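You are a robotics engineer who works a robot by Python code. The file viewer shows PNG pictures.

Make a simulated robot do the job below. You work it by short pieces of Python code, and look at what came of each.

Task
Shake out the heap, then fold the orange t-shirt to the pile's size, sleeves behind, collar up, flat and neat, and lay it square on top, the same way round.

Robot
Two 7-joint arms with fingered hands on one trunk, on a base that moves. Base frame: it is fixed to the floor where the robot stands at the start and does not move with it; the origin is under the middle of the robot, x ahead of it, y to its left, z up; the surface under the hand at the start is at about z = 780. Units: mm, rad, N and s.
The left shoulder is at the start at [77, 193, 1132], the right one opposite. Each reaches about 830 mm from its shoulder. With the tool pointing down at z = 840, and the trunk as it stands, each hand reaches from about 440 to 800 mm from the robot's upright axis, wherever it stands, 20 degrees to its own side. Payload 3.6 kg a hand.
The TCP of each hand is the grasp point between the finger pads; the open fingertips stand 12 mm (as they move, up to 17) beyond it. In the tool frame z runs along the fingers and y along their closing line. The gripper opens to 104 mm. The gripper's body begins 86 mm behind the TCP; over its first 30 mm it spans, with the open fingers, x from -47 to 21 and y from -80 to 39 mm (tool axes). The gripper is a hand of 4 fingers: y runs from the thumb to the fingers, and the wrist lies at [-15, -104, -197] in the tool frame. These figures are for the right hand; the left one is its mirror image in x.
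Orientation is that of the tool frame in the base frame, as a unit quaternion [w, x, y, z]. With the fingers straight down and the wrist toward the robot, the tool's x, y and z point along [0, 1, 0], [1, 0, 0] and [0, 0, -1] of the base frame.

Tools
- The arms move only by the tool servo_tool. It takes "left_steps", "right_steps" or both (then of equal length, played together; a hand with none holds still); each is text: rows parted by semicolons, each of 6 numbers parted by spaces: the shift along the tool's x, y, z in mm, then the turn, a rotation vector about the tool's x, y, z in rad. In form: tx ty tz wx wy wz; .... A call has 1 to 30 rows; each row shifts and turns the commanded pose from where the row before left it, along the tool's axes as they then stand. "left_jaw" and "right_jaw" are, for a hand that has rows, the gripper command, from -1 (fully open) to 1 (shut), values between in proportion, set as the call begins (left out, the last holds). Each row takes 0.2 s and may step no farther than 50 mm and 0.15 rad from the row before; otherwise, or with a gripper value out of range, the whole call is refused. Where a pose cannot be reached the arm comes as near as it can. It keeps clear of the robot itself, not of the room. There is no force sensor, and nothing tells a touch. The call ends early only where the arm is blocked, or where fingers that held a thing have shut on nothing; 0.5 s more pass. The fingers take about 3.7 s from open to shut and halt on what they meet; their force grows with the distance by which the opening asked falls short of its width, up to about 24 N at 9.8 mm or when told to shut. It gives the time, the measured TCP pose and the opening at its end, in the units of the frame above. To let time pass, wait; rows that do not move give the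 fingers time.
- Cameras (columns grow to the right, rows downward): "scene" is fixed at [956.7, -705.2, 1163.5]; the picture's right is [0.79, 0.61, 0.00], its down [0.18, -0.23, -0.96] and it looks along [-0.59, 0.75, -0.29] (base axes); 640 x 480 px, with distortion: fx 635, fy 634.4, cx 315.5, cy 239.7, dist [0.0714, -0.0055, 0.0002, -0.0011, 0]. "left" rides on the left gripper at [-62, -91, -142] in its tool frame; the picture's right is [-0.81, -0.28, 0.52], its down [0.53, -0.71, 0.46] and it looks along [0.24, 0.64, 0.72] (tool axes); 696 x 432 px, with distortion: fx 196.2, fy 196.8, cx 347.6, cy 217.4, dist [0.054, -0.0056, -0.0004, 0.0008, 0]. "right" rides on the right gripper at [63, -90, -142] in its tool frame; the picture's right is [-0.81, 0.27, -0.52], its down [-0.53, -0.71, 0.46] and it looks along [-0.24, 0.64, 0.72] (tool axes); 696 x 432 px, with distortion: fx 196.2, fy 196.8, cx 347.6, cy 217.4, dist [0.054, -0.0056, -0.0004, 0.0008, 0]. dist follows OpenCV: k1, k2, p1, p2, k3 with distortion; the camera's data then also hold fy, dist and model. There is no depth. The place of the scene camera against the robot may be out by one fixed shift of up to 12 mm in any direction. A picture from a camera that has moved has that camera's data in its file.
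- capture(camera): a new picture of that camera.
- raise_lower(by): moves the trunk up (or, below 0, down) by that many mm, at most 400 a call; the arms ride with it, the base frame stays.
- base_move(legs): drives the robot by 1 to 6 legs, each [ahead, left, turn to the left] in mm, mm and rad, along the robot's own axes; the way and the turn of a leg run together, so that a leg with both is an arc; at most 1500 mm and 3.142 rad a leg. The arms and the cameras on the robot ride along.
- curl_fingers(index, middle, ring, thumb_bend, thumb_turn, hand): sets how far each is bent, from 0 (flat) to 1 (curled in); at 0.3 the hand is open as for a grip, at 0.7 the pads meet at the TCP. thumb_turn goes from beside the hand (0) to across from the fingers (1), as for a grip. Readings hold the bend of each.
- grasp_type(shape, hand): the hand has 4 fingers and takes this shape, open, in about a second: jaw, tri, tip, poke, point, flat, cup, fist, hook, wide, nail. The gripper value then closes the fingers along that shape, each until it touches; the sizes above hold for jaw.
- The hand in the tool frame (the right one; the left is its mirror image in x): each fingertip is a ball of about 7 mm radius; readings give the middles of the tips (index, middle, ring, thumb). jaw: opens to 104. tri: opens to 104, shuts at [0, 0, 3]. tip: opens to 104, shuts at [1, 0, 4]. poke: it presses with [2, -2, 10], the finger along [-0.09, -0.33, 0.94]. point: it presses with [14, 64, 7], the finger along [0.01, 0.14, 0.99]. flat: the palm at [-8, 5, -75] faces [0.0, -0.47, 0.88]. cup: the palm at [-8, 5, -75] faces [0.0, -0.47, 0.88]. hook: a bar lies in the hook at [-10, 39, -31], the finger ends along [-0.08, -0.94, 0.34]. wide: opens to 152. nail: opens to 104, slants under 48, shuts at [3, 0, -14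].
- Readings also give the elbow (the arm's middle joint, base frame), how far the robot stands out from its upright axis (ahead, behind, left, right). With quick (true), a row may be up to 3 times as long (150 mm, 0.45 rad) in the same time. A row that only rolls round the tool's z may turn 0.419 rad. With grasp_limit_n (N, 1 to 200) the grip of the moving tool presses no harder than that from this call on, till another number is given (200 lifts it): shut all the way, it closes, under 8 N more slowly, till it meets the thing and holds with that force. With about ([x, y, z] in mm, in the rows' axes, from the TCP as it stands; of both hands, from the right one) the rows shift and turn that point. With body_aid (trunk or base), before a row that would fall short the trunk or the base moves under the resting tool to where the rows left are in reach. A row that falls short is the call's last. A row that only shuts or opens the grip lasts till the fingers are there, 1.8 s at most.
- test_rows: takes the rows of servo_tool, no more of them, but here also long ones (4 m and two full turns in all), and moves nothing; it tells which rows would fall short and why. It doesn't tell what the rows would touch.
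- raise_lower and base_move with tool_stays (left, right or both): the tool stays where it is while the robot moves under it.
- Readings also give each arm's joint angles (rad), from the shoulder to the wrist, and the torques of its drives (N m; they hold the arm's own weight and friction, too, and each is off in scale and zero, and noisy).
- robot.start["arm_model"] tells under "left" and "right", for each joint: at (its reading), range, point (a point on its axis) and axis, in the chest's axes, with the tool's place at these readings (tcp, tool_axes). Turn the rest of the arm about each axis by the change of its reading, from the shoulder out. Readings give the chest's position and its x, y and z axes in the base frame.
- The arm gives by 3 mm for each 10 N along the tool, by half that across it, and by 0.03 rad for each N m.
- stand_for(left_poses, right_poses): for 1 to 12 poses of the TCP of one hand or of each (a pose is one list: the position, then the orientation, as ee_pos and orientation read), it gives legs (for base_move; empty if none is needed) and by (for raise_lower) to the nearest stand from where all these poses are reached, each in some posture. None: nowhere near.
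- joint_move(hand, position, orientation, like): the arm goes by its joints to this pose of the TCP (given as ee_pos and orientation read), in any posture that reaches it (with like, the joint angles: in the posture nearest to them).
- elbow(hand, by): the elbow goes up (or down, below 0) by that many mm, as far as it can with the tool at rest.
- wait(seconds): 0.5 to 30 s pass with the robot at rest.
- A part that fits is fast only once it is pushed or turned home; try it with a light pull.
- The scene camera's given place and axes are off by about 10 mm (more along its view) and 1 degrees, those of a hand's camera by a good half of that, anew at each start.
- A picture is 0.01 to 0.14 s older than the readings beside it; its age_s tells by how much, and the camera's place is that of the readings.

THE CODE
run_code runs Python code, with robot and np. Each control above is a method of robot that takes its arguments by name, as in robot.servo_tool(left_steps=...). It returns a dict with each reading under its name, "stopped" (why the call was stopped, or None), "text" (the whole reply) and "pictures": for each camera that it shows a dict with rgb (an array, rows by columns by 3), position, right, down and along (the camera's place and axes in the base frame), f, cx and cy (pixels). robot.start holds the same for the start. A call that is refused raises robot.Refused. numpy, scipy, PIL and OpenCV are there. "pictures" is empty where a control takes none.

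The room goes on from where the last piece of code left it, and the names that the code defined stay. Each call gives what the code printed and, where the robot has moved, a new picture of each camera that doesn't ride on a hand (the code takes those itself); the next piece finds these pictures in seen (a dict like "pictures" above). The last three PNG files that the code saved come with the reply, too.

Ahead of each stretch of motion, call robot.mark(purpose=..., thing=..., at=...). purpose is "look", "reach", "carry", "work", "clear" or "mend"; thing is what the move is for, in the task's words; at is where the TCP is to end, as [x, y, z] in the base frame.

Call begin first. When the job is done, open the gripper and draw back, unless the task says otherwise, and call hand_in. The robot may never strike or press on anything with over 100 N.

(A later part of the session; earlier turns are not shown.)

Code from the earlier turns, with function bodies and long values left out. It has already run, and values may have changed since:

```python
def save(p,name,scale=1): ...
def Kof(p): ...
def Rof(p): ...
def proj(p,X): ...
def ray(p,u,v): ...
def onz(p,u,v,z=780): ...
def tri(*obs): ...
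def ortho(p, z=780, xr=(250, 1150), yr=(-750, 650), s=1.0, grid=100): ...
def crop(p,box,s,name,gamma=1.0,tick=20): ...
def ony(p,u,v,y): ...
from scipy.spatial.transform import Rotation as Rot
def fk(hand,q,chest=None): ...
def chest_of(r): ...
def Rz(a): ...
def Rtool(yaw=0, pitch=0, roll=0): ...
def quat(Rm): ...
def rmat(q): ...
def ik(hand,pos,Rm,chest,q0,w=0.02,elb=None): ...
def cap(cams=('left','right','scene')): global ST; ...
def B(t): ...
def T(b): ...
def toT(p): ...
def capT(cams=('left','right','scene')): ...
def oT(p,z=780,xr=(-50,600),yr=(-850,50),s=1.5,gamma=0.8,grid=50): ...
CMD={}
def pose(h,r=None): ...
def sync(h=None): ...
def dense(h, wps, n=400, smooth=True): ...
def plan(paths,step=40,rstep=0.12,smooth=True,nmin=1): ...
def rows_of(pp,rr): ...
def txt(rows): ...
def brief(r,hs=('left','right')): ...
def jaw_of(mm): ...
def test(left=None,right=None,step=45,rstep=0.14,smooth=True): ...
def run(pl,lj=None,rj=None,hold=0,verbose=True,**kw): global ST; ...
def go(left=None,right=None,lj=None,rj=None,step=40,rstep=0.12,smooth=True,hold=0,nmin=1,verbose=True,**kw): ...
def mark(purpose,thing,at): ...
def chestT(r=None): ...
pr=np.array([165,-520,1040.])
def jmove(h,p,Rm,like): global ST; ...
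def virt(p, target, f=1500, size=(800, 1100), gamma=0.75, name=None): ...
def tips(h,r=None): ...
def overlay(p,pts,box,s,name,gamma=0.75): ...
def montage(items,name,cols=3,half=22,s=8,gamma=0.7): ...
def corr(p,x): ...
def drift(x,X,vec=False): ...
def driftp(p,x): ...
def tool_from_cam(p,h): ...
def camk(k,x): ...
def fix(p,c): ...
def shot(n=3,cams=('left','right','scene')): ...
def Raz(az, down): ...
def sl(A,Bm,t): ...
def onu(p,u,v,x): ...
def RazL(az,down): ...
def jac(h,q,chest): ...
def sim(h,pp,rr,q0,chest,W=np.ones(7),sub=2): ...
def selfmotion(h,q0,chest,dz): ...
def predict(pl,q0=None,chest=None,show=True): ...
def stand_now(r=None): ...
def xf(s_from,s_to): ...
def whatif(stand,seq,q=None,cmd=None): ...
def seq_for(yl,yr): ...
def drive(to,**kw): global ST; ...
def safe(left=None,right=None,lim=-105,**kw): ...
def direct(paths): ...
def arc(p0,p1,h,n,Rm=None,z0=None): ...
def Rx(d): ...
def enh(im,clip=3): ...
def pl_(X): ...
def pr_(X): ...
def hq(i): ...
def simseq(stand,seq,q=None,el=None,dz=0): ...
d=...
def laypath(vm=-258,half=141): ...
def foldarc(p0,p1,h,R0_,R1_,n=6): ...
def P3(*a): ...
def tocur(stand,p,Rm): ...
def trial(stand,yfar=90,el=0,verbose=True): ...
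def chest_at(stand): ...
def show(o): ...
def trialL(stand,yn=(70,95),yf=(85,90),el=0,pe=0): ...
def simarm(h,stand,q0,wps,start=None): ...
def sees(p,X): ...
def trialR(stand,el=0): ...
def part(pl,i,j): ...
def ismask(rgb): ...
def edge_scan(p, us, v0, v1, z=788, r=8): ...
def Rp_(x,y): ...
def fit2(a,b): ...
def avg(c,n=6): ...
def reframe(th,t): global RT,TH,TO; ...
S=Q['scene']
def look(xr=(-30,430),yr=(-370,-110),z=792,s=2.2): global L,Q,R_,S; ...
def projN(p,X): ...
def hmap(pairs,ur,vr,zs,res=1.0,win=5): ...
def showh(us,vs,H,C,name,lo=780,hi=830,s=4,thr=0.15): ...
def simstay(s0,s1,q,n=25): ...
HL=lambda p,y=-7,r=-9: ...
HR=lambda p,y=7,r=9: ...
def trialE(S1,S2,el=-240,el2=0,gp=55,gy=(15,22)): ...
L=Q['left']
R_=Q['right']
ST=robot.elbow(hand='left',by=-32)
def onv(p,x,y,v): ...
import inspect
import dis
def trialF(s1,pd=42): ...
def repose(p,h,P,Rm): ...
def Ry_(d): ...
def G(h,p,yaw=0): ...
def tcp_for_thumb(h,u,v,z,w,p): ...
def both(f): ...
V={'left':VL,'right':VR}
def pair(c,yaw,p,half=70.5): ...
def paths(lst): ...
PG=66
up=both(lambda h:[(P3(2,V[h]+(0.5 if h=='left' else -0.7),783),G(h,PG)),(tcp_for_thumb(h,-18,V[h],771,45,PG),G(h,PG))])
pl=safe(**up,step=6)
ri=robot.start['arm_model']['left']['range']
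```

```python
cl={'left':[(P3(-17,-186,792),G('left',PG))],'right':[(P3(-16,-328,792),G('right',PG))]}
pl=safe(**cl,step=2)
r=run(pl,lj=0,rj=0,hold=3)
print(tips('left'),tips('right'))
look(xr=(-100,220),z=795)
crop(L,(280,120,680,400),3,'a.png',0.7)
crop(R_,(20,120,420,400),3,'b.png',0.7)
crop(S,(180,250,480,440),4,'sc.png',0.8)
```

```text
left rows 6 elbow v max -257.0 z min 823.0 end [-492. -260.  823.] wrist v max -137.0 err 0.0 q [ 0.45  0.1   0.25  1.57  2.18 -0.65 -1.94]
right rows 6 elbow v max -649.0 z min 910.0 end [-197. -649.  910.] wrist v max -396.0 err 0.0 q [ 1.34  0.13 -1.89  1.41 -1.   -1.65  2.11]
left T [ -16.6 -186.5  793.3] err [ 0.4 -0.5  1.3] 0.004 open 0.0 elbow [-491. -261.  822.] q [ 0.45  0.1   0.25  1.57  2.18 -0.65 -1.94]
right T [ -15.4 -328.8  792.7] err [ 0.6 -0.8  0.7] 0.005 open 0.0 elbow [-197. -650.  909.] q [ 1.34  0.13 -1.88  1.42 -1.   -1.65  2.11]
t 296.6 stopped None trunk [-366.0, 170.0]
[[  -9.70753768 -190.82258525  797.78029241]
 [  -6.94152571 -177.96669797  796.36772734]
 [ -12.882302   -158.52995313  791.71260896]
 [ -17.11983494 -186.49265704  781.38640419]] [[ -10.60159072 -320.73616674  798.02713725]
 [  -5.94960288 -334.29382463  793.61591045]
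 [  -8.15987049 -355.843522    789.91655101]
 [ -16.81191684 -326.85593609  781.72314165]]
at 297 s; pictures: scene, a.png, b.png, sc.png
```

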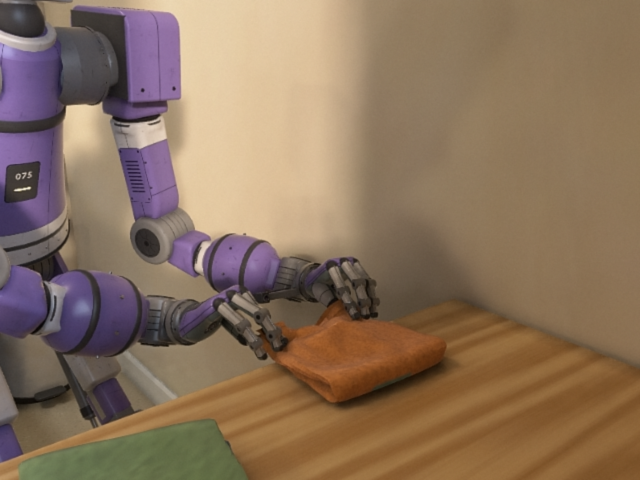

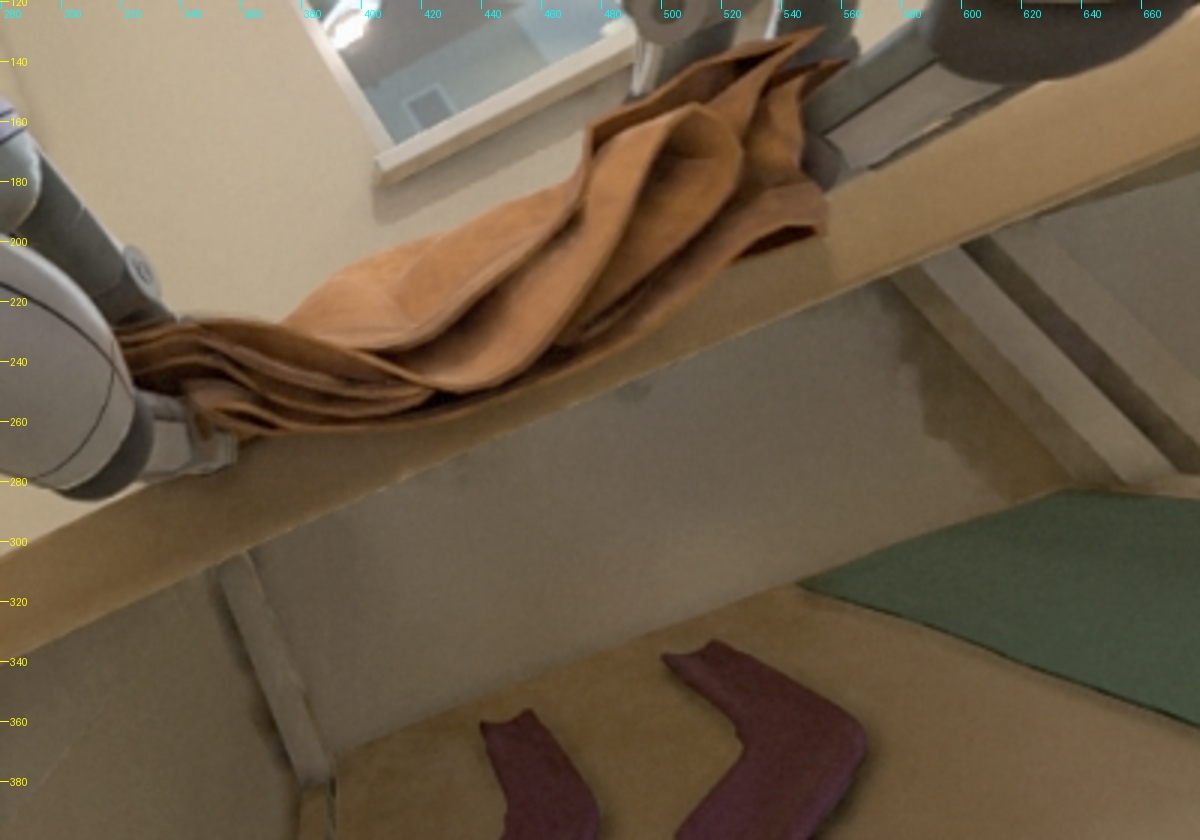

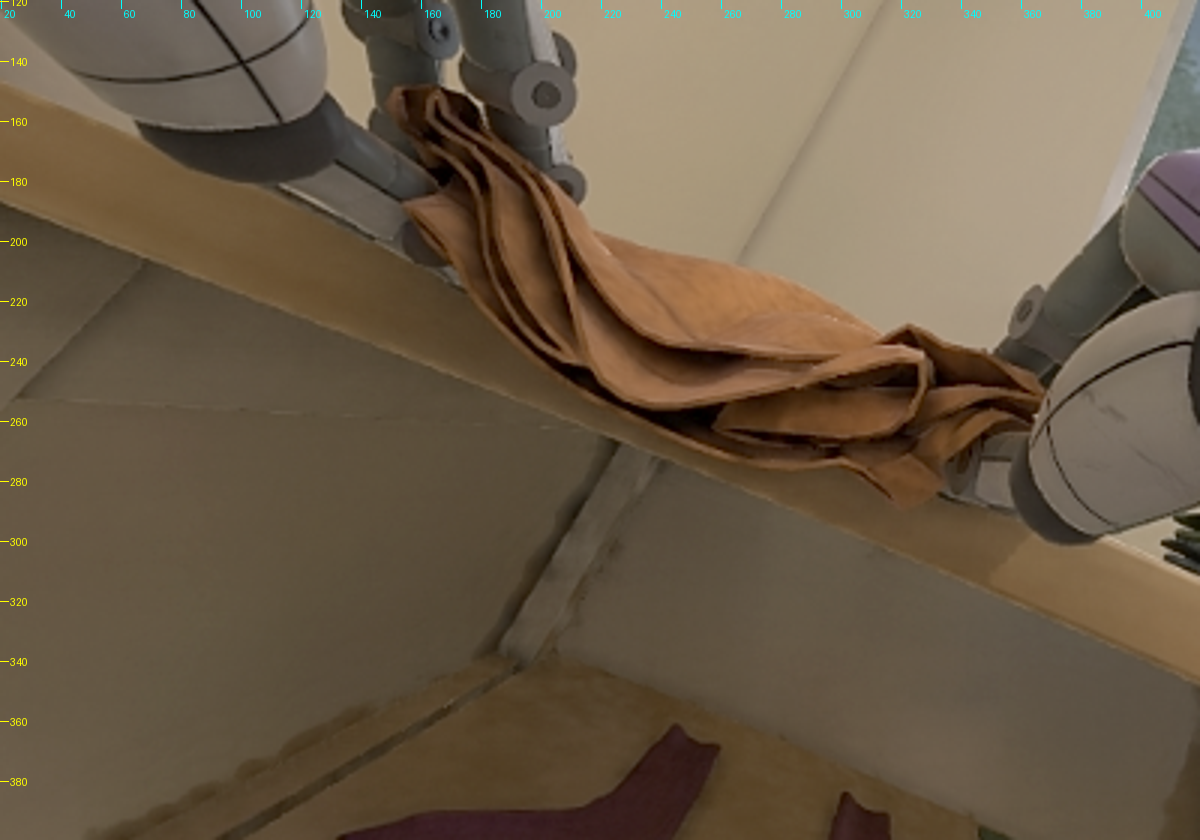

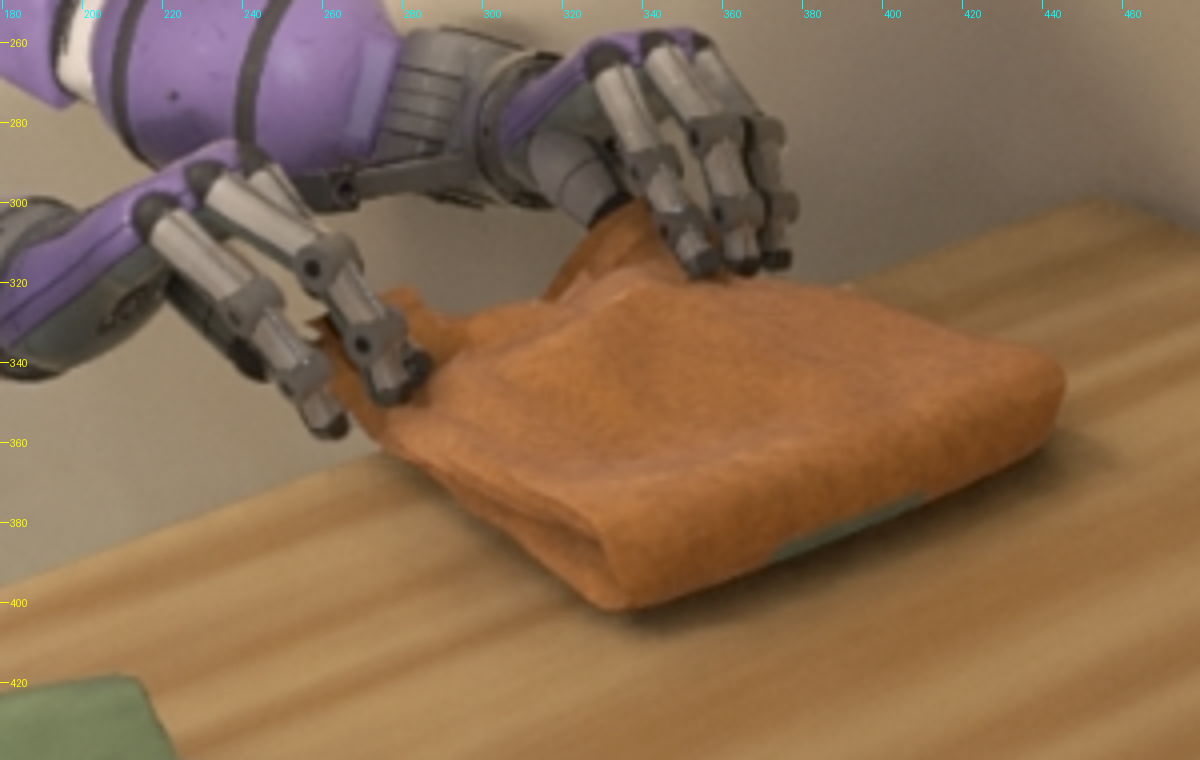

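```python
N=np.array([103,-570.5,0]); YP=-16
def along(a,z,lat=0,N_=None,yaw=None):
    N_=N if N_ is None else N_; yaw=YP if yaw is None else yaw
    return N_+Rz(np.radians(yaw))@np.array([a,lat,0])+np.array([0,0,z])
HALF=71
def laypts(): return [(0,990,-5),(15,972,-10),(60,957,-20),(110,918,-31),(148,872,-41),(168,835,-48)]
def ride(s_from,s_to,c,yaw):
    # pose at s_from that rides to (c,yaw) at s_to
    d=Rz(-s_to[2])@(np.array(c)-np.array([s_to[0],s_to[1],0]))
    return np.array([s_from[0],s_from[1],0])+Rz(s_from[2])@d, yaw+np.degrees(s_from[2]-s_to[2])
s0=stand_now()
def trialA(s1):
    c,yw=ride(s0,s1,along(-5,1000),YP)
    print('carry pose',c.round(0),round(yw,1))
    seq=[('lift',paths([pair((-5,-257,850),0,50,HALF),pair((15,-257,915),0,30,HALF),pair((25,-265,985),yw*.2,12,HALF),pair(c,yw,-5,HALF)]))]
    o=simseq(s0,seq); show(o[0])
    seq=[('lay',paths([pair(along(a,z),YP,p,HALF) for a,z,p in laypts()])),('out',paths([pair(along(215,840),YP,-45,HALF),pair(along(215,900),YP,-30,HALF)]))]
    o=simseq(np.array(s1),seq,q=o[1]); show(o[0])
for s1 in [(-230,-560,-0.2),(-270,-540,-0.2),(-250,-520,-0.28)]:
    print('==',s1); trialA(s1)
```

```text
== (-230, -560, -0.2)
carry pose [-219. -387. 1000.] 5.9
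    lift left {'err': 312.8, 'ev': 14, 'wv': -18, 'ez': 834, 'wr': 458, 'er': 293, 'q': [-0.16, 1.77, -0.08, 2.23, 2.78, 0.15, -0.54]}
    lift right {'err': 92.1, 'ev': -665, 'wv': -397, 'ez': 923, 'wr': 298, 'er': 381, 'q': [1.97, 0.33, -1.1, 2.32, 1.13, -1.97, 1.92]}
    lay left {'err': 310.0, 'ev': -126, 'wv': -188, 'ez': 1168, 'wr': 479, 'er': 464, 'q': [-0.73, 2.26, 0.16, 1.36, 2.78, -0.77, -0.37]}
    lay right {'err': 56.7, 'ev': -910, 'wv': -645, 'ez': 1001, 'wr': 264, 'er': 454, 'q': [1.59, 0.42, -1.07, 1.42, 1.34, -1.67, 1.14]}
    out left {'err': 163.0, 'ev': -207, 'wv': -419, 'ez': 1206, 'wr': 536, 'er': 503, 'q': [-0.62, 2.26, 1.04, 1.84, 1.78, -1.1, 0.87]}
    out right {'err': 0.0, 'ev': -903, 'wv': -765, 'ez': 1015, 'wr': 543, 'er': 452, 'q': [1.71, 0.47, -1.05, 1.57, 1.2, -1.62, 1.19]}
== (-270, -540, -0.2)
carry pose [-175. -391. 1000.] 5.9
    lift left {'err': 336.9, 'ev': 13, 'wv': -18, 'ez': 834, 'wr': 423, 'er': 293, 'q': [0.5, 1.65, -1.02, 2.24, 2.79, 0.37, -1.2]}
    lift right {'err': 49.1, 'ev': -665, 'wv': -397, 'ez': 923, 'wr': 318, 'er': 381, 'q': [1.81, 0.46, -0.97, 2.38, 1.05, -1.98, 1.76]}
    lay left {'err': 277.2, 'ev': -83, 'wv': -215, 'ez': 1182, 'wr': 450, 'er': 444, 'q': [-0.62, 2.39, 0.16, 1.36, 2.79, -0.88, -0.25]}
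    lay right {'err': 18.7, 'ev': -875, 'wv': -665, 'ez': 1006, 'wr': 291, 'er': 445, 'q': [1.62, 0.33, -0.98, 1.17, 1.26, -1.71, 0.97]}
    out left {'err': 295.9, 'ev': -198, 'wv': -218, 'ez': 1166, 'wr': 568, 'er': 491, 'q': [-0.69, 2.39, 1.08, 1.64, 1.83, -1.11, 0.81]}
    out right {'err': 0.0, 'ev': -851, 'wv': -765, 'ez': 1027, 'wr': 588, 'er': 442, 'q': [1.72, 0.39, -0.97, 1.35, 1.14, -1.63, 1.02]}
== (-250, -520, -0.28)
carry pose [-193. -390. 1000.] 10.5
    lift left {'err': 181.0, 'ev': 6, 'wv': -34, 'ez': 834, 'wr': 385, 'er': 290, 'q': [2.05, 0.94, -1.13, 2.34, 1.32, -1.63, 1.39]}
    lift right {'err': 46.4, 'ev': -664, 'wv': -397, 'ez': 923, 'wr': 309, 'er': 381, 'q': [1.8, 0.46, -0.96, 2.42, 1.08, -1.96, 1.73]}
    lay left {'err': 83.9, 'ev': -174, 'wv': -453, 'ez': 1048, 'wr': 382, 'er': 475, 'q': [1.77, 0.52, -1.28, 1.22, 1.48, -1.64, 0.78]}
    lay right {'err': 42.7, 'ev': -865, 'wv': -666, 'ez': 1000, 'wr': 306, 'er': 438, 'q': [1.6, 0.28, -0.97, 1.19, 1.23, -1.74, 0.94]}
    out left {'err': 0.0, 'ev': -285, 'wv': -516, 'ez': 1058, 'wr': 598, 'er': 466, 'q': [1.88, 0.59, -1.25, 1.4, 1.36, -1.54, 0.85]}
    out right {'err': 0.0, 'ev': -842, 'wv': -765, 'ez': 1022, 'wr': 578, 'er': 435, 'q': [1.7, 0.34, -0.95, 1.36, 1.12, -1.66, 0.98]}
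at 297 s; pictures: none, as the robot has not moved
```

```python
import io, contextlib, itertools, time
print(ST['chest position'],ST['chest axes'])
s0=stand_now()
seq=[('lift',paths([pair((-5,-257,850),0,50,HALF),pair((20,-257,915),0,30,HALF),pair((45,-275,985),-2,12,HALF)])),
     ('over',paths([pair((75,-420,1000),-9,5,HALF),pair(along(-5,1000),YP,0,HALF)]))]
o=simseq(s0,seq); show(o[0]); qover=o[1]
def trialB(D,lat,hd,p0,pe,verbose=False,dz=0):
    b=along(-D,0,lat); s1=np.array([b[0],b[1],hd])
    buf=io.StringIO()
    with contextlib.redirect_stdout(buf): q=simstay(s0,s1,qover)
    pts=[(0,975,p0),(60,957,p0+(pe-p0)*.3),(110,918,p0+(pe-p0)*.6),(148,872,p0+(pe-p0)*.85),(168,835,pe)]
    seq=[('lay',paths([pair(along(a,z),YP,p,HALF) for a,z,p in pts])),('out',paths([pair(along(212,838),YP,pe+8,HALF)]))]
    o=simseq(s1,seq,q=q,dz=dz)
    if verbose: print(s1.round(2)); print(buf.getvalue()[:400]); show(o[0])
    return o[0],buf.getvalue()
t=time.time()
for D,lat,hd in [(430,-60,-0.2),(400,-60,-0.2),(430,-20,-0.28),(460,-60,-0.15)]:
    trialB(D,lat,hd,-8,-40,True)
print(time.time()-t)
```

```text
[-17.6, -188.8, 1143.7] [[0.8589, -0.0551, -0.5092], [0.0641, 0.9979, 0.0001], [0.5081, -0.0327, 0.8606]]
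    lift left {'err': 250.4, 'ev': 10, 'wv': -34, 'ez': 834, 'wr': 469, 'er': 292, 'q': [1.55, 1.32, -1.61, 1.72, 2.78, 0.03, -1.18]}
    lift right {'err': 0.0, 'ev': -665, 'wv': -397, 'ez': 923, 'wr': 320, 'er': 381, 'q': [1.74, 0.26, -1.11, 1.83, 0.42, -1.68, 1.47]}
    over left {'err': 298.4, 'ev': 2, 'wv': -40, 'ez': 998, 'wr': 543, 'er': 426, 'q': [2.42, 0.1, -1.91, 1.15, 1.74, -0.8, 0.68]}
    over right {'err': 0.0, 'ev': -705, 'wv': -442, 'ez': 1036, 'wr': 440, 'er': 457, 'q': [1.58, 0.95, -0.72, 1.98, 0.88, -1.61, 1.27]}
[-3.2688e+02 -5.0965e+02 -2.0000e-01]
   stay {'left': (array([   0., -150.]), array([ 2.88,  0.88, -2.18,  2.43,  1.22, -0.99,  1.63])), 'right': (array([   0., -886.]), array([ 1.65,  0.6 , -0.88,  2.46,  0.9 , -1.94,  1.58]))}

    lay left {'err': 0.1, 'ev': -162, 'wv': -432, 'ez': 1121, 'wr': 391, 'er': 448, 'q': [2.11, 0.18, -2.05, 0.67, 2.11, -1.28, 0.42]}
    lay right {'err': 0.0, 'ev': -828, 'wv': -682, 'ez': 1019, 'wr': 356, 'er': 444, 'q': [1.69, 0.26, -0.95, 0.94, 1.15, -1.6, 0.78]}
    out left {'err': 0.0, 'ev': -383, 'wv': -515, 'ez': 1109, 'wr': 673, 'er': 434, 'q': [2.07, 0.08, -2.03, 0.44, 2.1, -1.22, 0.3]}
    out right {'err': 0.0, 'ev': -815, 'wv': -764, 'ez': 1031, 'wr': 649, 'er': 442, 'q': [1.74, 0.21, -0.96, 0.81, 1.09, -1.47, 0.69]}
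[-2.9804e+02 -5.1792e+02 -2.0000e-01]
   stay {'left': (array([  11., -149.]), array([ 2.91,  0.9 , -2.17,  2.49,  1.23, -1.02,  1.66])), 'right': (array([  21., -886.]), array([ 1.73,  0.58, -0.94,  2.47,  0.95, -1.95,  1.67]))}

    lay left {'err': 0.0, 'ev': -159, 'wv': -433, 'ez': 1142, 'wr': 367, 'er': 463, 'q': [2.18, 0.3, -2.09, 0.99, 2.08, -1.18, 0.57]}
    lay right {'err': 0.0, 'ev': -862, 'wv': -681, 'ez': 1013, 'wr': 328, 'er': 451, 'q': [1.64, 0.36, -1.0, 1.17, 1.2, -1.61, 0.91]}
    out left {'err': 0.0, 'ev': -345, 'wv': -515, 'ez': 1138, 'wr': 644, 'er': 458, 'q': [2.17, 0.26, -2.08, 0.87, 2.04, -1.1, 0.52]}
    out right {'err': 0.0, 'ev': -854, 'wv': -764, 'ez': 1018, 'wr': 620, 'er': 451, 'q': [1.68, 0.32, -1.01, 1.08, 1.12, -1.5, 0.84]}
[-3.1586e+02 -4.7120e+02 -2.8000e-01]
   stay {'left': (array([   0., -151.]), array([ 2.89,  0.83, -2.17,  2.46,  1.21, -1.05,  1.79])), 'right': (array([   0., -885.]), array([ 1.64,  0.65, -0.85,  2.45,  0.95, -1.85,  1.48]))}

    lay left {'err': 0.1, 'ev': -160, 'wv': -432, 'ez': 1131, 'wr': 375, 'er': 458, 'q': [2.14, 0.26, -2.07, 0.83, 2.09, -1.22, 0.56]}
    lay right {'err': 0.0, 'ev': -800, 'wv': -682, 'ez': 1023, 'wr': 367, 'er': 440, 'q': [1.72, 0.21, -0.98, 0.85, 1.17, -1.59, 0.68]}
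    out left {'err': 0.0, 'ev': -348, 'wv': -515, 'ez': 1125, 'wr': 663, 'er': 451, 'q': [2.12, 0.2, -2.05, 0.68, 2.06, -1.15, 0.48]}
    out right {'err': 0.0, 'ev': -784, 'wv': -764, 'ez': 1040, 'wr': 656, 'er': 437, 'q': [1.78, 0.15, -0.98, 0.69, 1.12, -1.45, 0.58]}
[-3.5572e+02 -5.0138e+02 -1.5000e-01]
   stay {'left': (array([   0., -156.]), array([ 2.82,  0.76, -2.16,  2.28,  1.25, -0.92,  1.57])), 'right': (array([   0., -885.]), array([ 1.64,  0.67, -0.84,  2.4 ,  0.9 , -1.87,  1.52]))}

    lay left {'err': 24.3, 'ev': -169, 'wv': -432, 'ez': 1106, 'wr': 418, 'er': 423, 'q': [2.06, 0.0, -2.1, 0.4, 2.2, -1.35, 0.29]}
    lay right {'err': 0.1, 'ev': -799, 'wv': -682, 'ez': 1024, 'wr': 385, 'er': 446, 'q': [1.74, 0.24, -0.93, 0.74, 1.15, -1.57, 0.67]}
    out left {'err': 36.5, 'ev': -394, 'wv': -505, 'ez': 1108, 'wr': 671, 'er': 423, 'q': [2.08, 0.0, -2.1, 0.4, 2.18, -1.22, 0.28]}
    out right {'err': 0.0, 'ev': -778, 'wv': -764, 'ez': 1050, 'wr': 679, 'er': 442, 'q': [1.81, 0.17, -0.94, 0.54, 1.1, -1.41, 0.55]}
1.538585901260376
at 297 s; pictures: none, as the robot has not moved
```

```python
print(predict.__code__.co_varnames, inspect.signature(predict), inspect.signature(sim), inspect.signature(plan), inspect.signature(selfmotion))
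P_=paths([pair((-5,-257,850),0,50,HALF),pair((20,-257,915),0,30,HALF),pair((45,-275,985),-2,12,HALF)])
pl=plan(**P_,step=25)
pr=predict(pl,show=False)
d=pr['left']; print(d.keys())
for i in range(len(d['q'])): print(np.round(d['q'][i],2),np.round(d['E'][i]),np.round(d['W'][i]),np.round(d['err'][i],1) if np.ndim(d['err']) else d['err'])
```

```text
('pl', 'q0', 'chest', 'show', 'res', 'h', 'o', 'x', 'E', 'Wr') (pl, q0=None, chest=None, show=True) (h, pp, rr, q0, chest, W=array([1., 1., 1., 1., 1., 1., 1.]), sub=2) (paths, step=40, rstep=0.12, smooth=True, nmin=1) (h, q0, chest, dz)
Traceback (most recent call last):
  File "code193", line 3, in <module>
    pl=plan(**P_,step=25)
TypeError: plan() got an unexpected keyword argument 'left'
at 297 s; pictures: none, as the robot has not moved
```

```python
pl=plan(P_,step=25)
pr=predict(pl,show=False)
d=pr['left']; print(d.keys())
for i in range(len(d['q'])): print(np.round(d['q'][i],2),np.round(d['E'][i]),np.round(d['W'][i]),np.round(d['err'][i],1) if np.ndim(d['err']) else d['err'])
print(ST['left_joint angles'],ST['left_elbow'])
```

```text
dict_keys(['q', 'ev', 'err', 'E', 'W'])
2.27 [-510. -213.  833.] [-231. -137.  822.] 152.82069253973197
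0.71 [-512. -101.  892.] [-225. -136.  868.] 152.82069253973197
-2.27 [-475.  -28.  975.] [-214. -137.  914.] 152.82069253973197
1.31 [-450.   -9. 1020.] [-198. -137.  958.] 152.82069253973197
1.69 [-3.930e+02  1.000e+00  1.143e+03] [-183. -139. 1000.] 152.82069253973197
-0.16 [-377.   -5. 1142.] [-154. -110.  990.] 152.82069253973197
0.45 [-354.  -14. 1144.] [-120.  -85.  990.] 152.82069253973197
[0.449, 0.099, 0.251, 1.566, 2.176, -0.651, -1.937] [16.0, 40.0, 822.0]
at 297 s; pictures: none, as the robot has not moved
```

```python
def showpath(P_,h='left',**kw):
    pl=plan(P_,**kw); pr=predict(pl,show=False); d=pr[h]
    print('rows',len(d['E']),'err',np.round(d['err'],1),'q',np.round(d['q'],2))
    print('  E',[tuple(int(x) for x in e[1:]) for e in d['E']])
    return pl
for nm,lst in {'A':[(-12,806,52),(-3,835,38),(18,895,22),(50,985,6)],
               'B':[(-8,822,54),(5,860,40),(25,915,24),(55,985,6)],
               'C':[(-14,800,48),(-3,835,32),(22,895,18),(60,985,4)],
               'D':[(0,822,52),(25,870,38),(60,930,22),(90,985,6)]}.items():
    print(nm)
    for rs in [0.12,0.06]:
        showpath(paths([pair((u,-257,z),0,p,HALF) for u,z,p in lst]),step=25,rstep=rs)
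```

```text
A
rows 11 err 299.4 q [ 1.4   1.58 -1.6   2.07  2.8   0.18 -1.22]
  E [(-226, 829), (-155, 856), (-43, 950), (-18, 994), (-1, 1052), (1, 1054), (6, 1066), (9, 1077), (11, 1090), (12, 1101), (12, 1114)]
rows 18 err 172.6 q [ 2.69  0.87 -2.31  1.69  1.59 -0.55  0.7 ]
  E [(-246, 824), (-225, 829), (-194, 839), (-150, 859), (-87, 902), (-50, 942), (-31, 970), (-19, 993), (-11, 1014), (0, 1067), (-1, 1129), (-3, 1126), (-6, 1123), (-10, 1122), (-20, 1122), (-39, 1123), (-68, 1124), (-42, 1237)]
B
rows 10 err 529.4 q [ 1.42  0.81 -0.55  1.75  0.92 -1.34  0.43]
  E [(-219, 831), (-129, 871), (-37, 959), (-14, 1005), (0, 1126), (-2, 1126), (-11, 1127), (-31, 1129), (11, 1154), (-52, 1009)]
rows 18 err 266.2 q [ 1.62  0.82 -0.75  1.66  1.07 -1.28  0.48]
  E [(-242, 825), (-215, 832), (-175, 846), (-112, 882), (-58, 932), (-34, 965), (-20, 991), (-11, 1012), (0, 1067), (0, 1129), (-1, 1127), (-4, 1125), (-7, 1124), (-15, 1124), (-29, 1125), (13, 1144), (-40, 1034), (-49, 1045)]
C
rows 12 err 137.3 q [ 2.32  0.45 -2.41  0.81  2.63 -0.53 -0.24]
  E [(-228, 828), (-167, 850), (-57, 932), (-24, 983), (-3, 1043), (-7, 1147), (-13, 1148), (-24, 1154), (-43, 1160), (-71, 1165), (-93, 1169), (-129, 1173)]
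rows 19 err 125.2 q [ 2.77  0.75 -2.47  1.61  1.77 -0.46  0.64]
  E [(-247, 824), (-229, 828), (-203, 836), (-167, 850), (-114, 881), (-66, 923), (-41, 953), (-26, 978), (-16, 999), (-6, 1031), (0, 1084), (-6, 1143), (-9, 1141), (-14, 1141), (-22, 1143), (-37, 1146), (-67, 1151), (-45, 1244), (-64, 1263)]
D
rows 10 err 153.0 q [ 2.51  0.81 -2.1   1.49  1.64 -0.63  0.58]
  E [(-220, 830), (-128, 871), (-38, 959), (-15, 1006), (-3, 1118), (-7, 1116), (-16, 1116), (-42, 1116), (-75, 1115), (-53, 1212)]
rows 18 err 113.9 q [ 2.56  0.79 -2.18  1.49  1.69 -0.59  0.57]
  E [(-243, 825), (-218, 831), (-181, 843), (-121, 875), (-61, 927), (-36, 963), (-22, 990), (-13, 1014), (-2, 1071), (-6, 1134), (-9, 1132), (-14, 1130), (-21, 1129), (-34, 1129), (-58, 1131), (-24, 1197), (-49, 1218), (-57, 1222)]
at 297 s; pictures: none, as the robot has not moved
```

```python
P0,R0=CMD['left']
def e_after(dp,rv):
    Rm=Rot.from_rotvec(rv).as_matrix()@R0
    pl=plan({'left':[(P0+np.array(dp),Rm)]},step=5,rstep=0.02)
    d=predict(pl,show=False)['left']; return np.round(d['E'][-1]),np.round(d['q'],2)
for nm,dp,rv in [('0',(0.1,0,0),(0,0,0)),('u+20',(20,0,0),(0,0,0)),('v+20',(0,20,0),(0,0,0)),('z+20',(0,0,20),(0,0,0)),('rx+.1',(0,0,0),(.1,0,0)),('ry+.1',(0,0,0),(0,.1,0)),('rz+.1',(0,0,0),(0,0,.1))]:
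    print(nm,*e_after(dp,rv))
```

```text
0 [-492. -261.  822.] [ 0.45  0.1   0.25  1.57  2.18 -0.65 -1.94]
u+20 [-473. -258.  823.] [ 0.51  0.1   0.24  1.51  2.17 -0.64 -1.94]
v+20 [-488. -248.  824.] [ 0.47  0.13  0.28  1.53  2.19 -0.68 -1.92]
z+20 [-498. -253.  824.] [ 0.43  0.13  0.23  1.64  2.15 -0.58 -1.86]
rx+.1 [-493. -258.  823.] [ 0.44  0.11  0.25  1.58  2.14 -0.65 -1.99]
ry+.1 [-506. -235.  827.] [ 0.41  0.2   0.16  1.65  2.09 -0.48 -1.76]
rz+.1 [-494. -286.  821.] [ 0.42  0.02  0.27  1.61  2.16 -0.57 -1.99]
at 297 s; pictures: none, as the robot has not moved
```

```python
base=[(-12,806,54),(-3,835,42),(15,885,28),(35,940,16),(55,988,6)]
def liftpath(ax,az,base=base,prof=(0.6,1,0.9,0.5,0.0)):
    out=[]
    for (u,z,p),k in zip(base,prof):
        pr_=pair((u,-257,z),0,p,HALF)
        Pl,Rl=pr_['left']
        pr_['left']=(Pl,Rot.from_rotvec(np.radians([ax*k,0,az*k])).as_matrix()@Rl)
        out.append(pr_)
    return paths(out)
for ax in [-15,0,15]:
    for az in [-10,0,8,16]:
        pl=plan({'left':liftpath(ax,az)['left']},step=12,rstep=0.05); d=predict(pl,show=False)['left']
        print(ax,az,'err',round(d['err'],1),'ev',round(max(e[1] for e in d['E'])),'wv',round(max(e[1] for e in d['W'])),'E end',np.round(d['E'][-1]),np.round(d['q'],2))
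```

```text
-15 -10 err 86.2 ev -136 wv -105 E end [-428. -136.  872.] [ 0.75  0.5  -0.05  1.74  2.2  -0.32 -1.42]
-15 0 err 109.5 ev -165 wv -106 E end [-420. -165.  858.] [ 0.75  0.39  0.06  1.74  1.95 -0.42 -1.26]
-15 8 err 93.2 ev -117 wv -106 E end [-432. -117.  884.] [ 0.76  0.58 -0.13  1.74  2.47 -0.25 -1.64]
-15 16 err 61.8 ev -120 wv -106 E end [-432. -120.  881.] [ 0.75  0.57 -0.11  1.74  2.42 -0.26 -1.59]
0 -10 err 119.3 ev -110 wv -91 E end [-433. -110.  889.] [ 0.76  0.61 -0.16  1.74  2.6  -0.24 -1.75]
0 0 err 73.4 ev -167 wv -106 E end [-419. -167.  857.] [ 0.75  0.38  0.06  1.74  1.94 -0.43 -1.25]
0 8 err 17.9 ev -119 wv -106 E end [-432. -119.  882.] [ 0.75  0.57 -0.12  1.74  2.44 -0.26 -1.61]
0 16 err 80.3 ev -104 wv -106 E end [-434. -104.  893.] [ 0.77  0.64 -0.18  1.74  2.74 -0.22 -1.86]
15 -10 err 126.7 ev -136 wv -62 E end [-428. -136.  872.] [ 0.75  0.5  -0.05  1.74  2.21 -0.31 -1.43]
15 0 err 50.5 ev -113 wv -84 E end [-433. -113.  886.] [ 0.76  0.6  -0.14  1.74  2.55 -0.24 -1.7 ]
15 8 err 214.4 ev -196 wv -107 E end [-312. -206.  890.] [ 1.26  0.13  2.37  0.17  0.27 -1.92 -2.8 ]
15 16 err 82.7 ev -138 wv -102 E end [-428. -138.  871.] [ 0.75  0.49 -0.04  1.74  2.18 -0.32 -1.41]
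at 297 s; pictures: none, as the robot has not moved
```

```python
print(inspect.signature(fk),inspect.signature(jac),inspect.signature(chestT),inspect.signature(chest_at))
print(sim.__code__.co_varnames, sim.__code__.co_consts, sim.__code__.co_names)
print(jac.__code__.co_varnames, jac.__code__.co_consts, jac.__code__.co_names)
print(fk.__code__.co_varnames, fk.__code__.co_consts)
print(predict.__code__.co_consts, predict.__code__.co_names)
pl=plan({'left':liftpath(0,0)['left']},step=12,rstep=0.05)
print(type(pl['left']),len(pl['left']),[np.shape(x) for x in pl['left']])
print(np.round(pl['left'][0]))
d=predict(pl,show=False)['left']; print(np.round(np.c_[d['E'],d['W']]))
```

```text
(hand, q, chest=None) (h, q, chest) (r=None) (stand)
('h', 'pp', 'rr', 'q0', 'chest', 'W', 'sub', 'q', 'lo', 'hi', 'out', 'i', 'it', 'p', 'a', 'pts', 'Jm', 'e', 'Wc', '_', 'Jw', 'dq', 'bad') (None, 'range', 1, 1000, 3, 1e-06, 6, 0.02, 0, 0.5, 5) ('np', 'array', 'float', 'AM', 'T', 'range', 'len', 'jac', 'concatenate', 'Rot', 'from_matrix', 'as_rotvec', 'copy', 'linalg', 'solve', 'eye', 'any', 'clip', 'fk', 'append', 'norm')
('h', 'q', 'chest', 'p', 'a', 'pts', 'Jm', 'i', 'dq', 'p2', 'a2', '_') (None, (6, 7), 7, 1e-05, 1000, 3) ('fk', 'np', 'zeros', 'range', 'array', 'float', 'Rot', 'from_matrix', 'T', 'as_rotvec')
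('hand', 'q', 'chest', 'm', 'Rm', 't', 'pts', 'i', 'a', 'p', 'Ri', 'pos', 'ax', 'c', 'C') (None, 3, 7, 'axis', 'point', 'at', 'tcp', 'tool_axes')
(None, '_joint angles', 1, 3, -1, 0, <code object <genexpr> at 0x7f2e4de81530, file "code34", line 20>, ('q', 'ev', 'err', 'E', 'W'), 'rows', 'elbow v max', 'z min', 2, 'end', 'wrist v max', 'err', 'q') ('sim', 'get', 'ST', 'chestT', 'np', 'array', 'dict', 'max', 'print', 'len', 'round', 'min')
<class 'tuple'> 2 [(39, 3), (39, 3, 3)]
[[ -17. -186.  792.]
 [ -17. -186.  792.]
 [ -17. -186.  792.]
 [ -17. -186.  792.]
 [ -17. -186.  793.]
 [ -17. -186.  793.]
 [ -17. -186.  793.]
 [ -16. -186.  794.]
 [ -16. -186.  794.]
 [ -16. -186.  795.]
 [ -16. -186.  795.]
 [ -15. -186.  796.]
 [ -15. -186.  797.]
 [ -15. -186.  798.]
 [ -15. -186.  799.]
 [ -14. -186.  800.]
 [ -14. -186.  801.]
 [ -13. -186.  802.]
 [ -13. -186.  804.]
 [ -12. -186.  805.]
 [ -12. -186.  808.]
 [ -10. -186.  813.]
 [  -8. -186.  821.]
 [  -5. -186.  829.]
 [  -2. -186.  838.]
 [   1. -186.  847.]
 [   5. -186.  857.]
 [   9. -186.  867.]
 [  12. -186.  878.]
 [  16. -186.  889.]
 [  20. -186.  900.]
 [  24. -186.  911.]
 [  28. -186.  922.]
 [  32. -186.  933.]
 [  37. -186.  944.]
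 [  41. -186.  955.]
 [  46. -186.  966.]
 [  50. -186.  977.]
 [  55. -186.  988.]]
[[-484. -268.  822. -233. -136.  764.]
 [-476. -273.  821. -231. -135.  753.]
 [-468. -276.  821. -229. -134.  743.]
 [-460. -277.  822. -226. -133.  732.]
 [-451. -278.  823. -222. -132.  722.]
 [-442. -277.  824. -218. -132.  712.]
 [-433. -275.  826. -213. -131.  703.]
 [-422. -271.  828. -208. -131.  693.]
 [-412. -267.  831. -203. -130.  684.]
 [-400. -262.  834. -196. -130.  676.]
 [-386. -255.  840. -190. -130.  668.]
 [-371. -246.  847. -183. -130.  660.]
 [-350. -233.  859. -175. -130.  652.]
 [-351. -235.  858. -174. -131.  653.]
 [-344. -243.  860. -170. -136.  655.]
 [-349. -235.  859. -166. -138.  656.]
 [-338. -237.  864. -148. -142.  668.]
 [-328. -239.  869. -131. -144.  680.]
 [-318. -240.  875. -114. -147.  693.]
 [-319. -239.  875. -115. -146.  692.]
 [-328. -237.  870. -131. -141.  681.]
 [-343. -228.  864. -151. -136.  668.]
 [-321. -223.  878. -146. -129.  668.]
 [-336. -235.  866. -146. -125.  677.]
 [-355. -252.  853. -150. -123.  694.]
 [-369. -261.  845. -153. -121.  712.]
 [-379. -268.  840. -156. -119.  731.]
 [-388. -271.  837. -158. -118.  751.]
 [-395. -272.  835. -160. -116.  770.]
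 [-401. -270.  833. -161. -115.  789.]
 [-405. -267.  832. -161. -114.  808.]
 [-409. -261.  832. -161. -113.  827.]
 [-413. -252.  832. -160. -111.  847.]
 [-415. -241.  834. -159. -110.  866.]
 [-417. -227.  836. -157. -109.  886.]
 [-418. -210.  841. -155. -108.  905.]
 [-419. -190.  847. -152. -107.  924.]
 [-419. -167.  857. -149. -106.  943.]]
at 297 s; pictures: none, as the robot has not moved
```

```python
import types
mine={'R0','P0','N','V','G','AL','AR','PG','HALF','YP','base','along','ride','paths','pair','both','s0','q0','d','o','t','r','pl','n','up','cl','ins','seq','hm','P_','pr','VL','VR','GL','GR','Sa','La','Ra','ri','f','h','a','b','X','e','P','Rm','l','lp','rp','q','s1','p','nm','pts','X2'}
def names(c):
    s=set()
    for ins_ in dis.get_instructions(c):
        if ins_.opname=='LOAD_GLOBAL': s.add(ins_.argval)
    for k in c.co_consts:
        if isinstance(k,types.CodeType): s|=names(k)
    return s
for k,fn in list(globals().items()):
    if isinstance(fn,types.FunctionType) and fn.__code__.co_filename.startswith('code'):
        s=names(fn.__code__)&mine
        if s: print(k,fn.__code__.co_filename,s)
```

```text
Rtool code5 {'R0'}
trialF code169 {'q0', 's0'}
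G code185 {'AL', 'AR'}
tcp_for_thumb code185 {'G'}
pair code185 {'G'}
along code191 {'YP', 'N'}
trialA code191 {'ride', 'YP', 'paths', 's0', 'along', 'HALF', 'pair'}
trialB code192 {'paths', 'YP', 's0', 'along', 'HALF', 'pair'}
e_after code196 {'P0', 'R0'}
liftpath code197 {'HALF', 'paths', 'pair'}
at 297 s; pictures: none, as the robot has not moved
```

```python
R0=np.array([[0,1,0],[1,0,0],[0,0,-1.]])
print(np.abs(G('left',66)-CMD['left'][1]).max(),np.abs(G('right',66)-CMD['right'][1]).max())
for ax in [-15,0,15]:
    for az in [-10,0,8,16]:
        pl=plan({'left':liftpath(ax,az)['left']},step=12,rstep=0.05); d=predict(pl,show=False)['left']
        print(ax,az,len(d['E']),'err',round(d['err'],1),'ev',round(max(e[1] for e in d['E'])),'wv',round(max(e[1] for e in d['W'])),'E end',np.round(d['E'][-1]),np.round(d['q'],2))
```

```text
1.1102230246251565e-16 3.3306690738754696e-16
-15 -10 26 err 20.8 ev 3 wv -83 E end [-331.  -57. 1261.] [ 2.78  0.79 -2.46  1.66  1.72 -0.46  0.66]
-15 0 25 err 81.7 ev 4 wv -73 E end [-331.  -57. 1261.] [ 2.78  0.79 -2.46  1.66  1.72 -0.46  0.66]
-15 8 25 err 96.0 ev 2 wv -73 E end [-331.  -60. 1264.] [ 2.79  0.78 -2.48  1.66  1.74 -0.44  0.65]
-15 16 27 err 205.9 ev 7 wv -34 E end [-345.  -37. 1234.] [ 2.69  0.9  -2.25  1.69  1.47 -0.59  0.8 ]
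0 -10 24 err 71.2 ev 3 wv -84 E end [-330.  -61. 1267.] [ 2.8   0.77 -2.5   1.66  1.76 -0.43  0.65]
0 0 23 err 112.3 ev 1 wv -66 E end [-333.  -51. 1249.] [ 2.73  0.83 -2.38  1.66  1.67 -0.51  0.67]
0 8 23 err 528.7 ev 14 wv -29 E end [-347.  -18. 1146.] [ 2.17  1.02 -1.53  1.84  0.94 -0.88  1.06]
0 16 25 err 257.9 ev 3 wv -38 E end [-331.  -37. 1056.] [ 1.78  0.91 -1.9   1.42  1.79  0.11  0.03]
15 -10 26 err 120.2 ev 1 wv -65 E end [-333.  -52. 1252.] [ 2.74  0.82 -2.4   1.66  1.68 -0.5   0.67]
15 0 25 err 205.3 ev -2 wv -43 E end [-230. -120. 1107.] [ 2.07  0.5  -2.18  0.77  2.47 -0.4  -0.31]
15 8 25 err 259.9 ev 3 wv -35 E end [-246. -111. 1058.] [ 1.88  0.55 -2.02  0.77  2.47 -0.3  -0.47]
15 16 27 err 205.7 ev -10 wv -143 E end [-372.  -10. 1090.] [ 1.92  1.08 -2.01  2.45  2.82  1.1  -1.34]
at 297 s; pictures: none, as the robot has not moved
```

```python
def simfine(stand,seq,q=None,step=10,rstep=0.04,dz=0):
    # own fine simulation; seq items: ('name',paths) or ('elbow',h,dz)
    ch=chest_at(np.array(stand,float))
    ch=(ch[0]+np.array([0,0,dz]),ch[1])
    q={h:np.array(ST[h+'_joint angles']) for h in ['left','right']} if q is None else dict(q)
    keep={h:CMD[h] for h in CMD}
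    try:
        for h in q:
            f_=fk(h,q[h],ch); CMD[h]=(f_[0],f_[1])
        for it in seq:
            if it[0]=='elbow':
                q[it[1]]=selfmotion(it[1],q[it[1]],ch,it[2]); print('   elbow',np.round(q[it[1]],2),np.round(fk(it[1],q[it[1]],ch)[2][3])); continue
            pl=plan(it[1],step=step,rstep=rstep); pr=predict(pl,q0=q,chest=ch,show=False)
            for h in it[1]:
                d=pr[h]; q[h]=d['q']; CMD[h]=(pl[h][0][-1],pl[h][1][-1])
                print('  ',it[0],h,'err',round(d['err'],1),'ev',round(max(e[1] for e in d['E'])),'E',np.round(d['E'][-1]),'q',np.round(d['q'],2))
    finally: CMD.update(keep)
    return q
s0=stand_now()
for p1 in [58,54,50]:
    print('p1',p1)
    seq=[('tip',paths([pair((-12,-257,792+(66-p1)*1.5),0,p1,HALF)])),('elbow','left',-40),
         ('lift',paths([pair((-3,-257,850),0,38,HALF),pair((18,-257,915),0,22,HALF),pair((50,-275,985),-2,8,HALF)]))]
    try: simfine(s0,seq)
    except Exception as e: print('ERR',repr(e))
```

```text
p1 58
   tip left err 0.0 ev -209 E [-510. -209.  834.] q [ 0.41  0.29  0.08  1.71  2.04 -0.37 -1.62]
   tip right err 0.0 ev -654 E [-186. -663.  920.] q [ 1.37  0.18 -1.82  1.57 -0.86 -1.6   2.02]
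ERR ValueError('setting an array element with a sequence. The requested array has an inhomogeneous shape after 1 dimensions. The detected shape was (2,) + inhomogeneous part.')
p1 54
   tip left err 0.0 ev -160 E [-517. -160.  854.] q [ 0.41  0.48 -0.06  1.78  1.97 -0.18 -1.4 ]
   tip right err 0.0 ev -654 E [-182. -669.  924.] q [ 1.39  0.2  -1.79  1.64 -0.78 -1.59  1.98]
ERR ValueError('setting an array element with a sequence. The requested array has an inhomogeneous shape after 1 dimensions. The detected shape was (2,) + inhomogeneous part.')
p1 50
   tip left err 0.0 ev -89 E [-508.  -89.  901.] q [ 0.48  0.77 -0.32  1.84  2.02  0.1  -1.21]
   tip right err 0.0 ev -654 E [-178. -673.  929.] q [ 1.4   0.22 -1.75  1.7  -0.7  -1.58  1.94]
ERR ValueError('setting an array element with a sequence. The requested array has an inhomogeneous shape after 1 dimensions. The detected shape was (2,) + inhomogeneous part.')
at 297 s; pictures: none, as the robot has not moved
```

```python
_sm=selfmotion
def simfine(stand,seq,q=None,step=10,rstep=0.04,dz=0,only=None):
    ch=chest_at(np.array(stand,float))
    ch=(ch[0]+np.array([0,0,dz]),ch[1])
    q={h:np.array(ST[h+'_joint angles']) for h in ['left','right']} if q is None else dict(q)
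    keep={h:CMD[h] for h in CMD}
    try:
        for h in q:
            f_=fk(h,q[h],ch); CMD[h]=(f_[0],f_[1])
        for it in seq:
            if it[0]=='elbow':
                o_=selfmotion(it[1],q[it[1]],ch,it[2]); q[it[1]]=o_[0]; print('   elbow',np.round(o_[0],2),np.round(o_[1])); continue
            pl=plan(it[1],step=step,rstep=rstep); pr=predict(pl,q0=q,chest=ch,show=False)
            for h in it[1]:
                d=pr[h]; q[h]=d['q']; CMD[h]=(pl[h][0][-1],pl[h][1][-1])
                if only in (None,h): print('  ',it[0],h,'err',round(d['err'],1),'ev',round(max(e[1] for e in d['E'])),'E',np.round(d['E'][-1]),'q',np.round(d['q'],2))
    finally: CMD.update(keep)
    return q
def tipto(p): return ('tip%d'%p,paths([pair((-16+(66-p)*0.4,-257,792+(66-p)*1.5),0,p,HALF)]))
LIFT=('lift',paths([pair((0,-257,860),0,34,HALF),pair((20,-257,920),0,20,HALF),pair((50,-275,985),-2,8,HALF)]))
for ps in [(58,),(54,),(52,),(57,46)]:
    print(ps); seq=[]
    for p1 in ps: seq+=[tipto(p1),('elbow','left',-80)]
    simfine(s0,seq+[LIFT],only='left')
```

```text
(58,)
   tip58 left err 0.0 ev -209 E [-510. -209.  834.] q [ 0.41  0.29  0.08  1.71  2.04 -0.37 -1.62]
   elbow [ 0.47  0.03  0.33  1.71  1.66 -0.64 -1.46] [-483. -278.  821.]
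   lift left err 0.0 ev -190 E [-262. -190.  942.] q [ 1.34  0.21  0.03  1.72  0.51 -1.75  0.01]
(54,)
   tip54 left err 0.0 ev -160 E [-516. -160.  854.] q [ 0.42  0.48 -0.06  1.78  1.97 -0.17 -1.4 ]
   elbow [ 0.48  0.03  0.33  1.78  1.44 -0.66 -1.24] [-479. -279.  821.]
   lift left err 0.0 ev -202 E [-258. -202.  941.] q [ 1.34  0.16  0.07  1.72  0.46 -1.78 -0.04]
(52,)
   tip52 left err 0.0 ev -125 E [-514. -125.  874.] q [ 0.44  0.61 -0.18  1.8   1.96 -0.04 -1.28]
   elbow [ 0.49  0.03  0.33  1.8   1.35 -0.67 -1.13] [-477. -278.  821.]
   lift left err 0.0 ev -204 E [-257. -204.  941.] q [ 1.34  0.16  0.08  1.72  0.45 -1.78 -0.05]
(57, 46)
   tip57 left err 0.0 ev -199 E [-512. -199.  838.] q [ 0.41  0.33  0.05  1.73  2.02 -0.32 -1.57]
   elbow [ 0.47  0.03  0.33  1.73  1.61 -0.64 -1.4 ] [-482. -279.  821.]
   tip46 left err 0.0 ev -257 E [-476. -257.  823.] q [ 0.5   0.1   0.28  1.88  1.09 -0.69 -0.81]
   elbow [ 0.52  0.03  0.33  1.88  1.08 -0.76 -0.86] [-466. -274.  822.]
   lift left err 0.0 ev -206 E [-256. -206.  941.] q [ 1.34  0.15  0.08  1.72  0.45 -1.78 -0.05]
at 297 s; pictures: none, as the robot has not moved
```

```python
seq=[tipto(57),('elbow','left',-80),LIFT,('over',paths([pair((75,-420,1000),-9,5,HALF),pair(along(-5,1000),YP,0,HALF)]))]
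qover=simfine(s0,seq)
def trialB(D,lat,hd,p0,pe,dz=0):
    b=along(-D,0,lat); s1=np.array([b[0],b[1],hd]); print('==',D,lat,s1.round(2),p0,pe)
    q=simstay(s0,s1,qover)
    pts=[(0,975,p0),(60,957,p0+(pe-p0)*.3),(110,918,p0+(pe-p0)*.6),(148,872,p0+(pe-p0)*.85),(168,835,pe)]
    seq=[('lay',paths([pair(along(a,z),YP,p,HALF) for a,z,p in pts])),('out',paths([pair(along(212,838),YP,pe+8,HALF)]))]
    simfine(s1,seq,q=q,dz=dz)
for D,lat,hd in [(430,-60,-0.2),(410,-60,-0.2),(430,-20,-0.28),(420,-30,-0.2)]:
    trialB(D,lat,hd,-8,-42)
```

```text
tip57 left err 0.0 ev -199 E [-512. -199.  838.] q [ 0.41  0.33  0.05  1.73  2.02 -0.32 -1.57]
   tip57 right err 0.0 ev -653 E [-185. -665.  921.] q [ 1.38  0.19 -1.81  1.59 -0.84 -1.6   2.01]
   elbow [ 0.47  0.03  0.33  1.73  1.61 -0.64 -1.4 ] [-482. -279.  821.]
   lift left err 0.0 ev -194 E [-261. -194.  942.] q [ 1.34  0.19  0.04  1.72  0.49 -1.76 -0.01]
   lift right err 0.0 ev -668 E [-116. -675. 1041.] q [ 1.76  0.25 -1.09  1.77  0.5  -1.67  1.45]
   over left err 0.0 ev -198 E [-194. -345. 1028.] q [ 1.65 -0.29 -0.33  1.15  0.31 -1.61  0.18]
   over right err 0.0 ev -682 E [-193. -885. 1057.] q [ 1.59  0.96 -0.74  1.98  0.89 -1.61  1.28]
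== 430 -60 [-3.2688e+02 -5.0965e+02 -2.0000e-01] -8 -42
   stay {'left': (array([   0., -215.]), array([ 1.45,  0.62, -0.56,  2.43,  0.93, -1.98,  1.13])), 'right': (array([   0., -887.]), array([ 1.67,  0.61, -0.89,  2.46,  0.91, -1.93,  1.59]))}
   lay left err 0.0 ev -216 E [  85. -392. 1053.] q [ 1.78  0.09 -0.83  0.55  0.96 -1.67  0.36]
   lay right err 0.0 ev -821 E [ -13. -821. 1029.] q [ 1.71  0.24 -0.96  0.87  1.17 -1.61  0.76]
   out left err 3.1 ev -397 E [  83. -431. 1092.] q [ 1.91 -0.04 -0.83  0.2   0.94 -1.44  0.19]
   out right err 0.0 ev -807 E [  -2. -807. 1045.] q [ 1.77  0.18 -0.97  0.73  1.11 -1.48  0.66]
== 410 -60 [-3.0766e+02 -5.1516e+02 -2.0000e-01] -8 -42
   stay {'left': (array([  11., -214.]), array([ 1.47,  0.64, -0.58,  2.46,  0.96, -1.99,  1.17])), 'right': (array([  10., -887.]), array([ 1.7 ,  0.59, -0.92,  2.49,  0.94, -1.95,  1.65]))}
   lay left err 0.0 ev -215 E [ 100. -364. 1028.] q [ 1.7   0.19 -0.85  0.82  1.   -1.73  0.48]
   lay right err 0.0 ev -846 E [  -6. -846. 1018.] q [ 1.66  0.31 -0.98  1.04  1.2  -1.63  0.85]
   out left err 0.0 ev -368 E [ 104. -383. 1047.] q [ 1.76  0.13 -0.86  0.66  0.96 -1.57  0.39]
   out right err 0.0 ev -835 E [   4. -835. 1031.] q [ 1.71  0.27 -0.99  0.93  1.13 -1.51  0.77]
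== 430 -20 [-3.1586e+02 -4.7120e+02 -2.8000e-01] -8 -42
   stay {'left': (array([   0., -201.]), array([ 1.54,  0.66, -0.69,  2.46,  0.94, -1.98,  1.31])), 'right': (array([   0., -886.]), array([ 1.65,  0.66, -0.86,  2.45,  0.95, -1.84,  1.49]))}
   lay left err 0.0 ev -201 E [ 106. -354. 1038.] q [ 1.73  0.19 -0.89  0.75  1.04 -1.69  0.52]
   lay right err 0.0 ev -792 E [ -17. -792. 1039.] q [ 1.75  0.18 -0.99  0.77  1.19 -1.6   0.65]
   out left err 0.0 ev -358 E [ 108. -377. 1059.] q [ 1.81  0.12 -0.9   0.56  1.   -1.52  0.42]
   out right err 0.0 ev -772 E [  -5. -772. 1058.] q [ 1.81  0.11 -0.99  0.58  1.14 -1.46  0.53]
== 420 -30 [-3.0900e+02 -4.8357e+02 -2.0000e-01] -8 -42
   stay {'left': (array([   0., -202.]), array([ 1.55,  0.6 , -0.72,  2.45,  0.94, -1.97,  1.28])), 'right': (array([  16., -887.]), array([ 1.55,  0.62, -0.72,  2.47,  0.91, -1.97,  1.47]))}
   lay left err 0.0 ev -202 E [ 100. -362. 1044.] q [ 1.76  0.1  -0.92  0.68  1.04 -1.67  0.48]
   lay right err 0.0 ev -816 E [ -12. -816. 1010.] q [ 1.62  0.31 -0.83  1.01  1.09 -1.69  0.75]
   out left err 0.0 ev -367 E [ 101. -390. 1069.] q [ 1.84  0.01 -0.93  0.45  1.   -1.5   0.36]
   out right err 0.0 ev -806 E [-1.000e+00 -8.060e+02  1.025e+03] q [ 1.68  0.27 -0.85  0.89  1.03 -1.56  0.66]
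at 297 s; pictures: none, as the robot has not moved
```

```python
mark('carry','the folded orange t-shirt',P3(98,-569,1000))
pl=safe(**tipto(57)[1],step=8,rstep=0.06)
r=run(pl)
ez=ST['left_elbow'][2]; print(ez)
r=robot.elbow(hand='left',by=-(ez-818))
ST.update({k:v for k,v in r.items()}); print(r['text'][:300]); brief(r)
```

```text
left rows 3 elbow v max -199.0 z min 825.0 end [-512. -199.  838.] wrist v max -137.0 err 0.0 q [ 0.41  0.33  0.05  1.73  2.02 -0.32 -1.57]
right rows 3 elbow v max -655.0 z min 913.0 end [-185. -665.  921.] wrist v max -397.0 err 0.0 q [ 1.38  0.19 -1.81  1.59 -0.84 -1.6   2.01]
left T [ -12.5 -185.9  805.4] err [-0.1  0.1 -0.1] 0.007 open 0.0 elbow [-514. -189.  841.] q [ 0.41  0.36  0.02  1.74  2.08 -0.29 -1.6 ]
right T [ -12.  -328.6  805.3] err [ 0.4 -0.6 -0.2] 0.003 open 0.0 elbow [-183. -666.  923.] q [ 1.39  0.19 -1.83  1.59 -0.83 -1.6   2.02]
t 298.1 stopped None trunk [-366.0, 170.0]
841.0
time: 299.3
left_ee_pos: [498.4, -5.0, 806.1]
left_orientation: [0.422, 0.716, 0.506, 0.23]
left_opening: 0.0
left_shape: jaw
left_bend: [0.67, 0.7, 0.72, 0.7, 1.0]
left_fingertips: [[-6.3, 5.5, 5.3], [8.2, 6.0, 5.4], [28.2, 0.0, -0.9], [-0.8, -11.0, 4.8]]
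left_joint angles: [0.457, 0.065, 0.297, 1.
left T [ -12.4 -185.8  806.1] err [-0.   0.2  0.6] 0.004 open 0.0 elbow [-487. -269.  821.] q [ 0.46  0.06  0.3   1.74  1.62 -0.61 -1.39]
right T [ -11.9 -328.4  805.6] err [ 0.5 -0.4  0.1] 0.002 open 0.0 elbow [-183. -665.  923.] q [ 1.39  0.19 -1.82  1.59 -0.83 -1.6   2.02]
t 299.3 stopped None trunk [-366.0, 170.0]
at 299 s; pictures: scene
```

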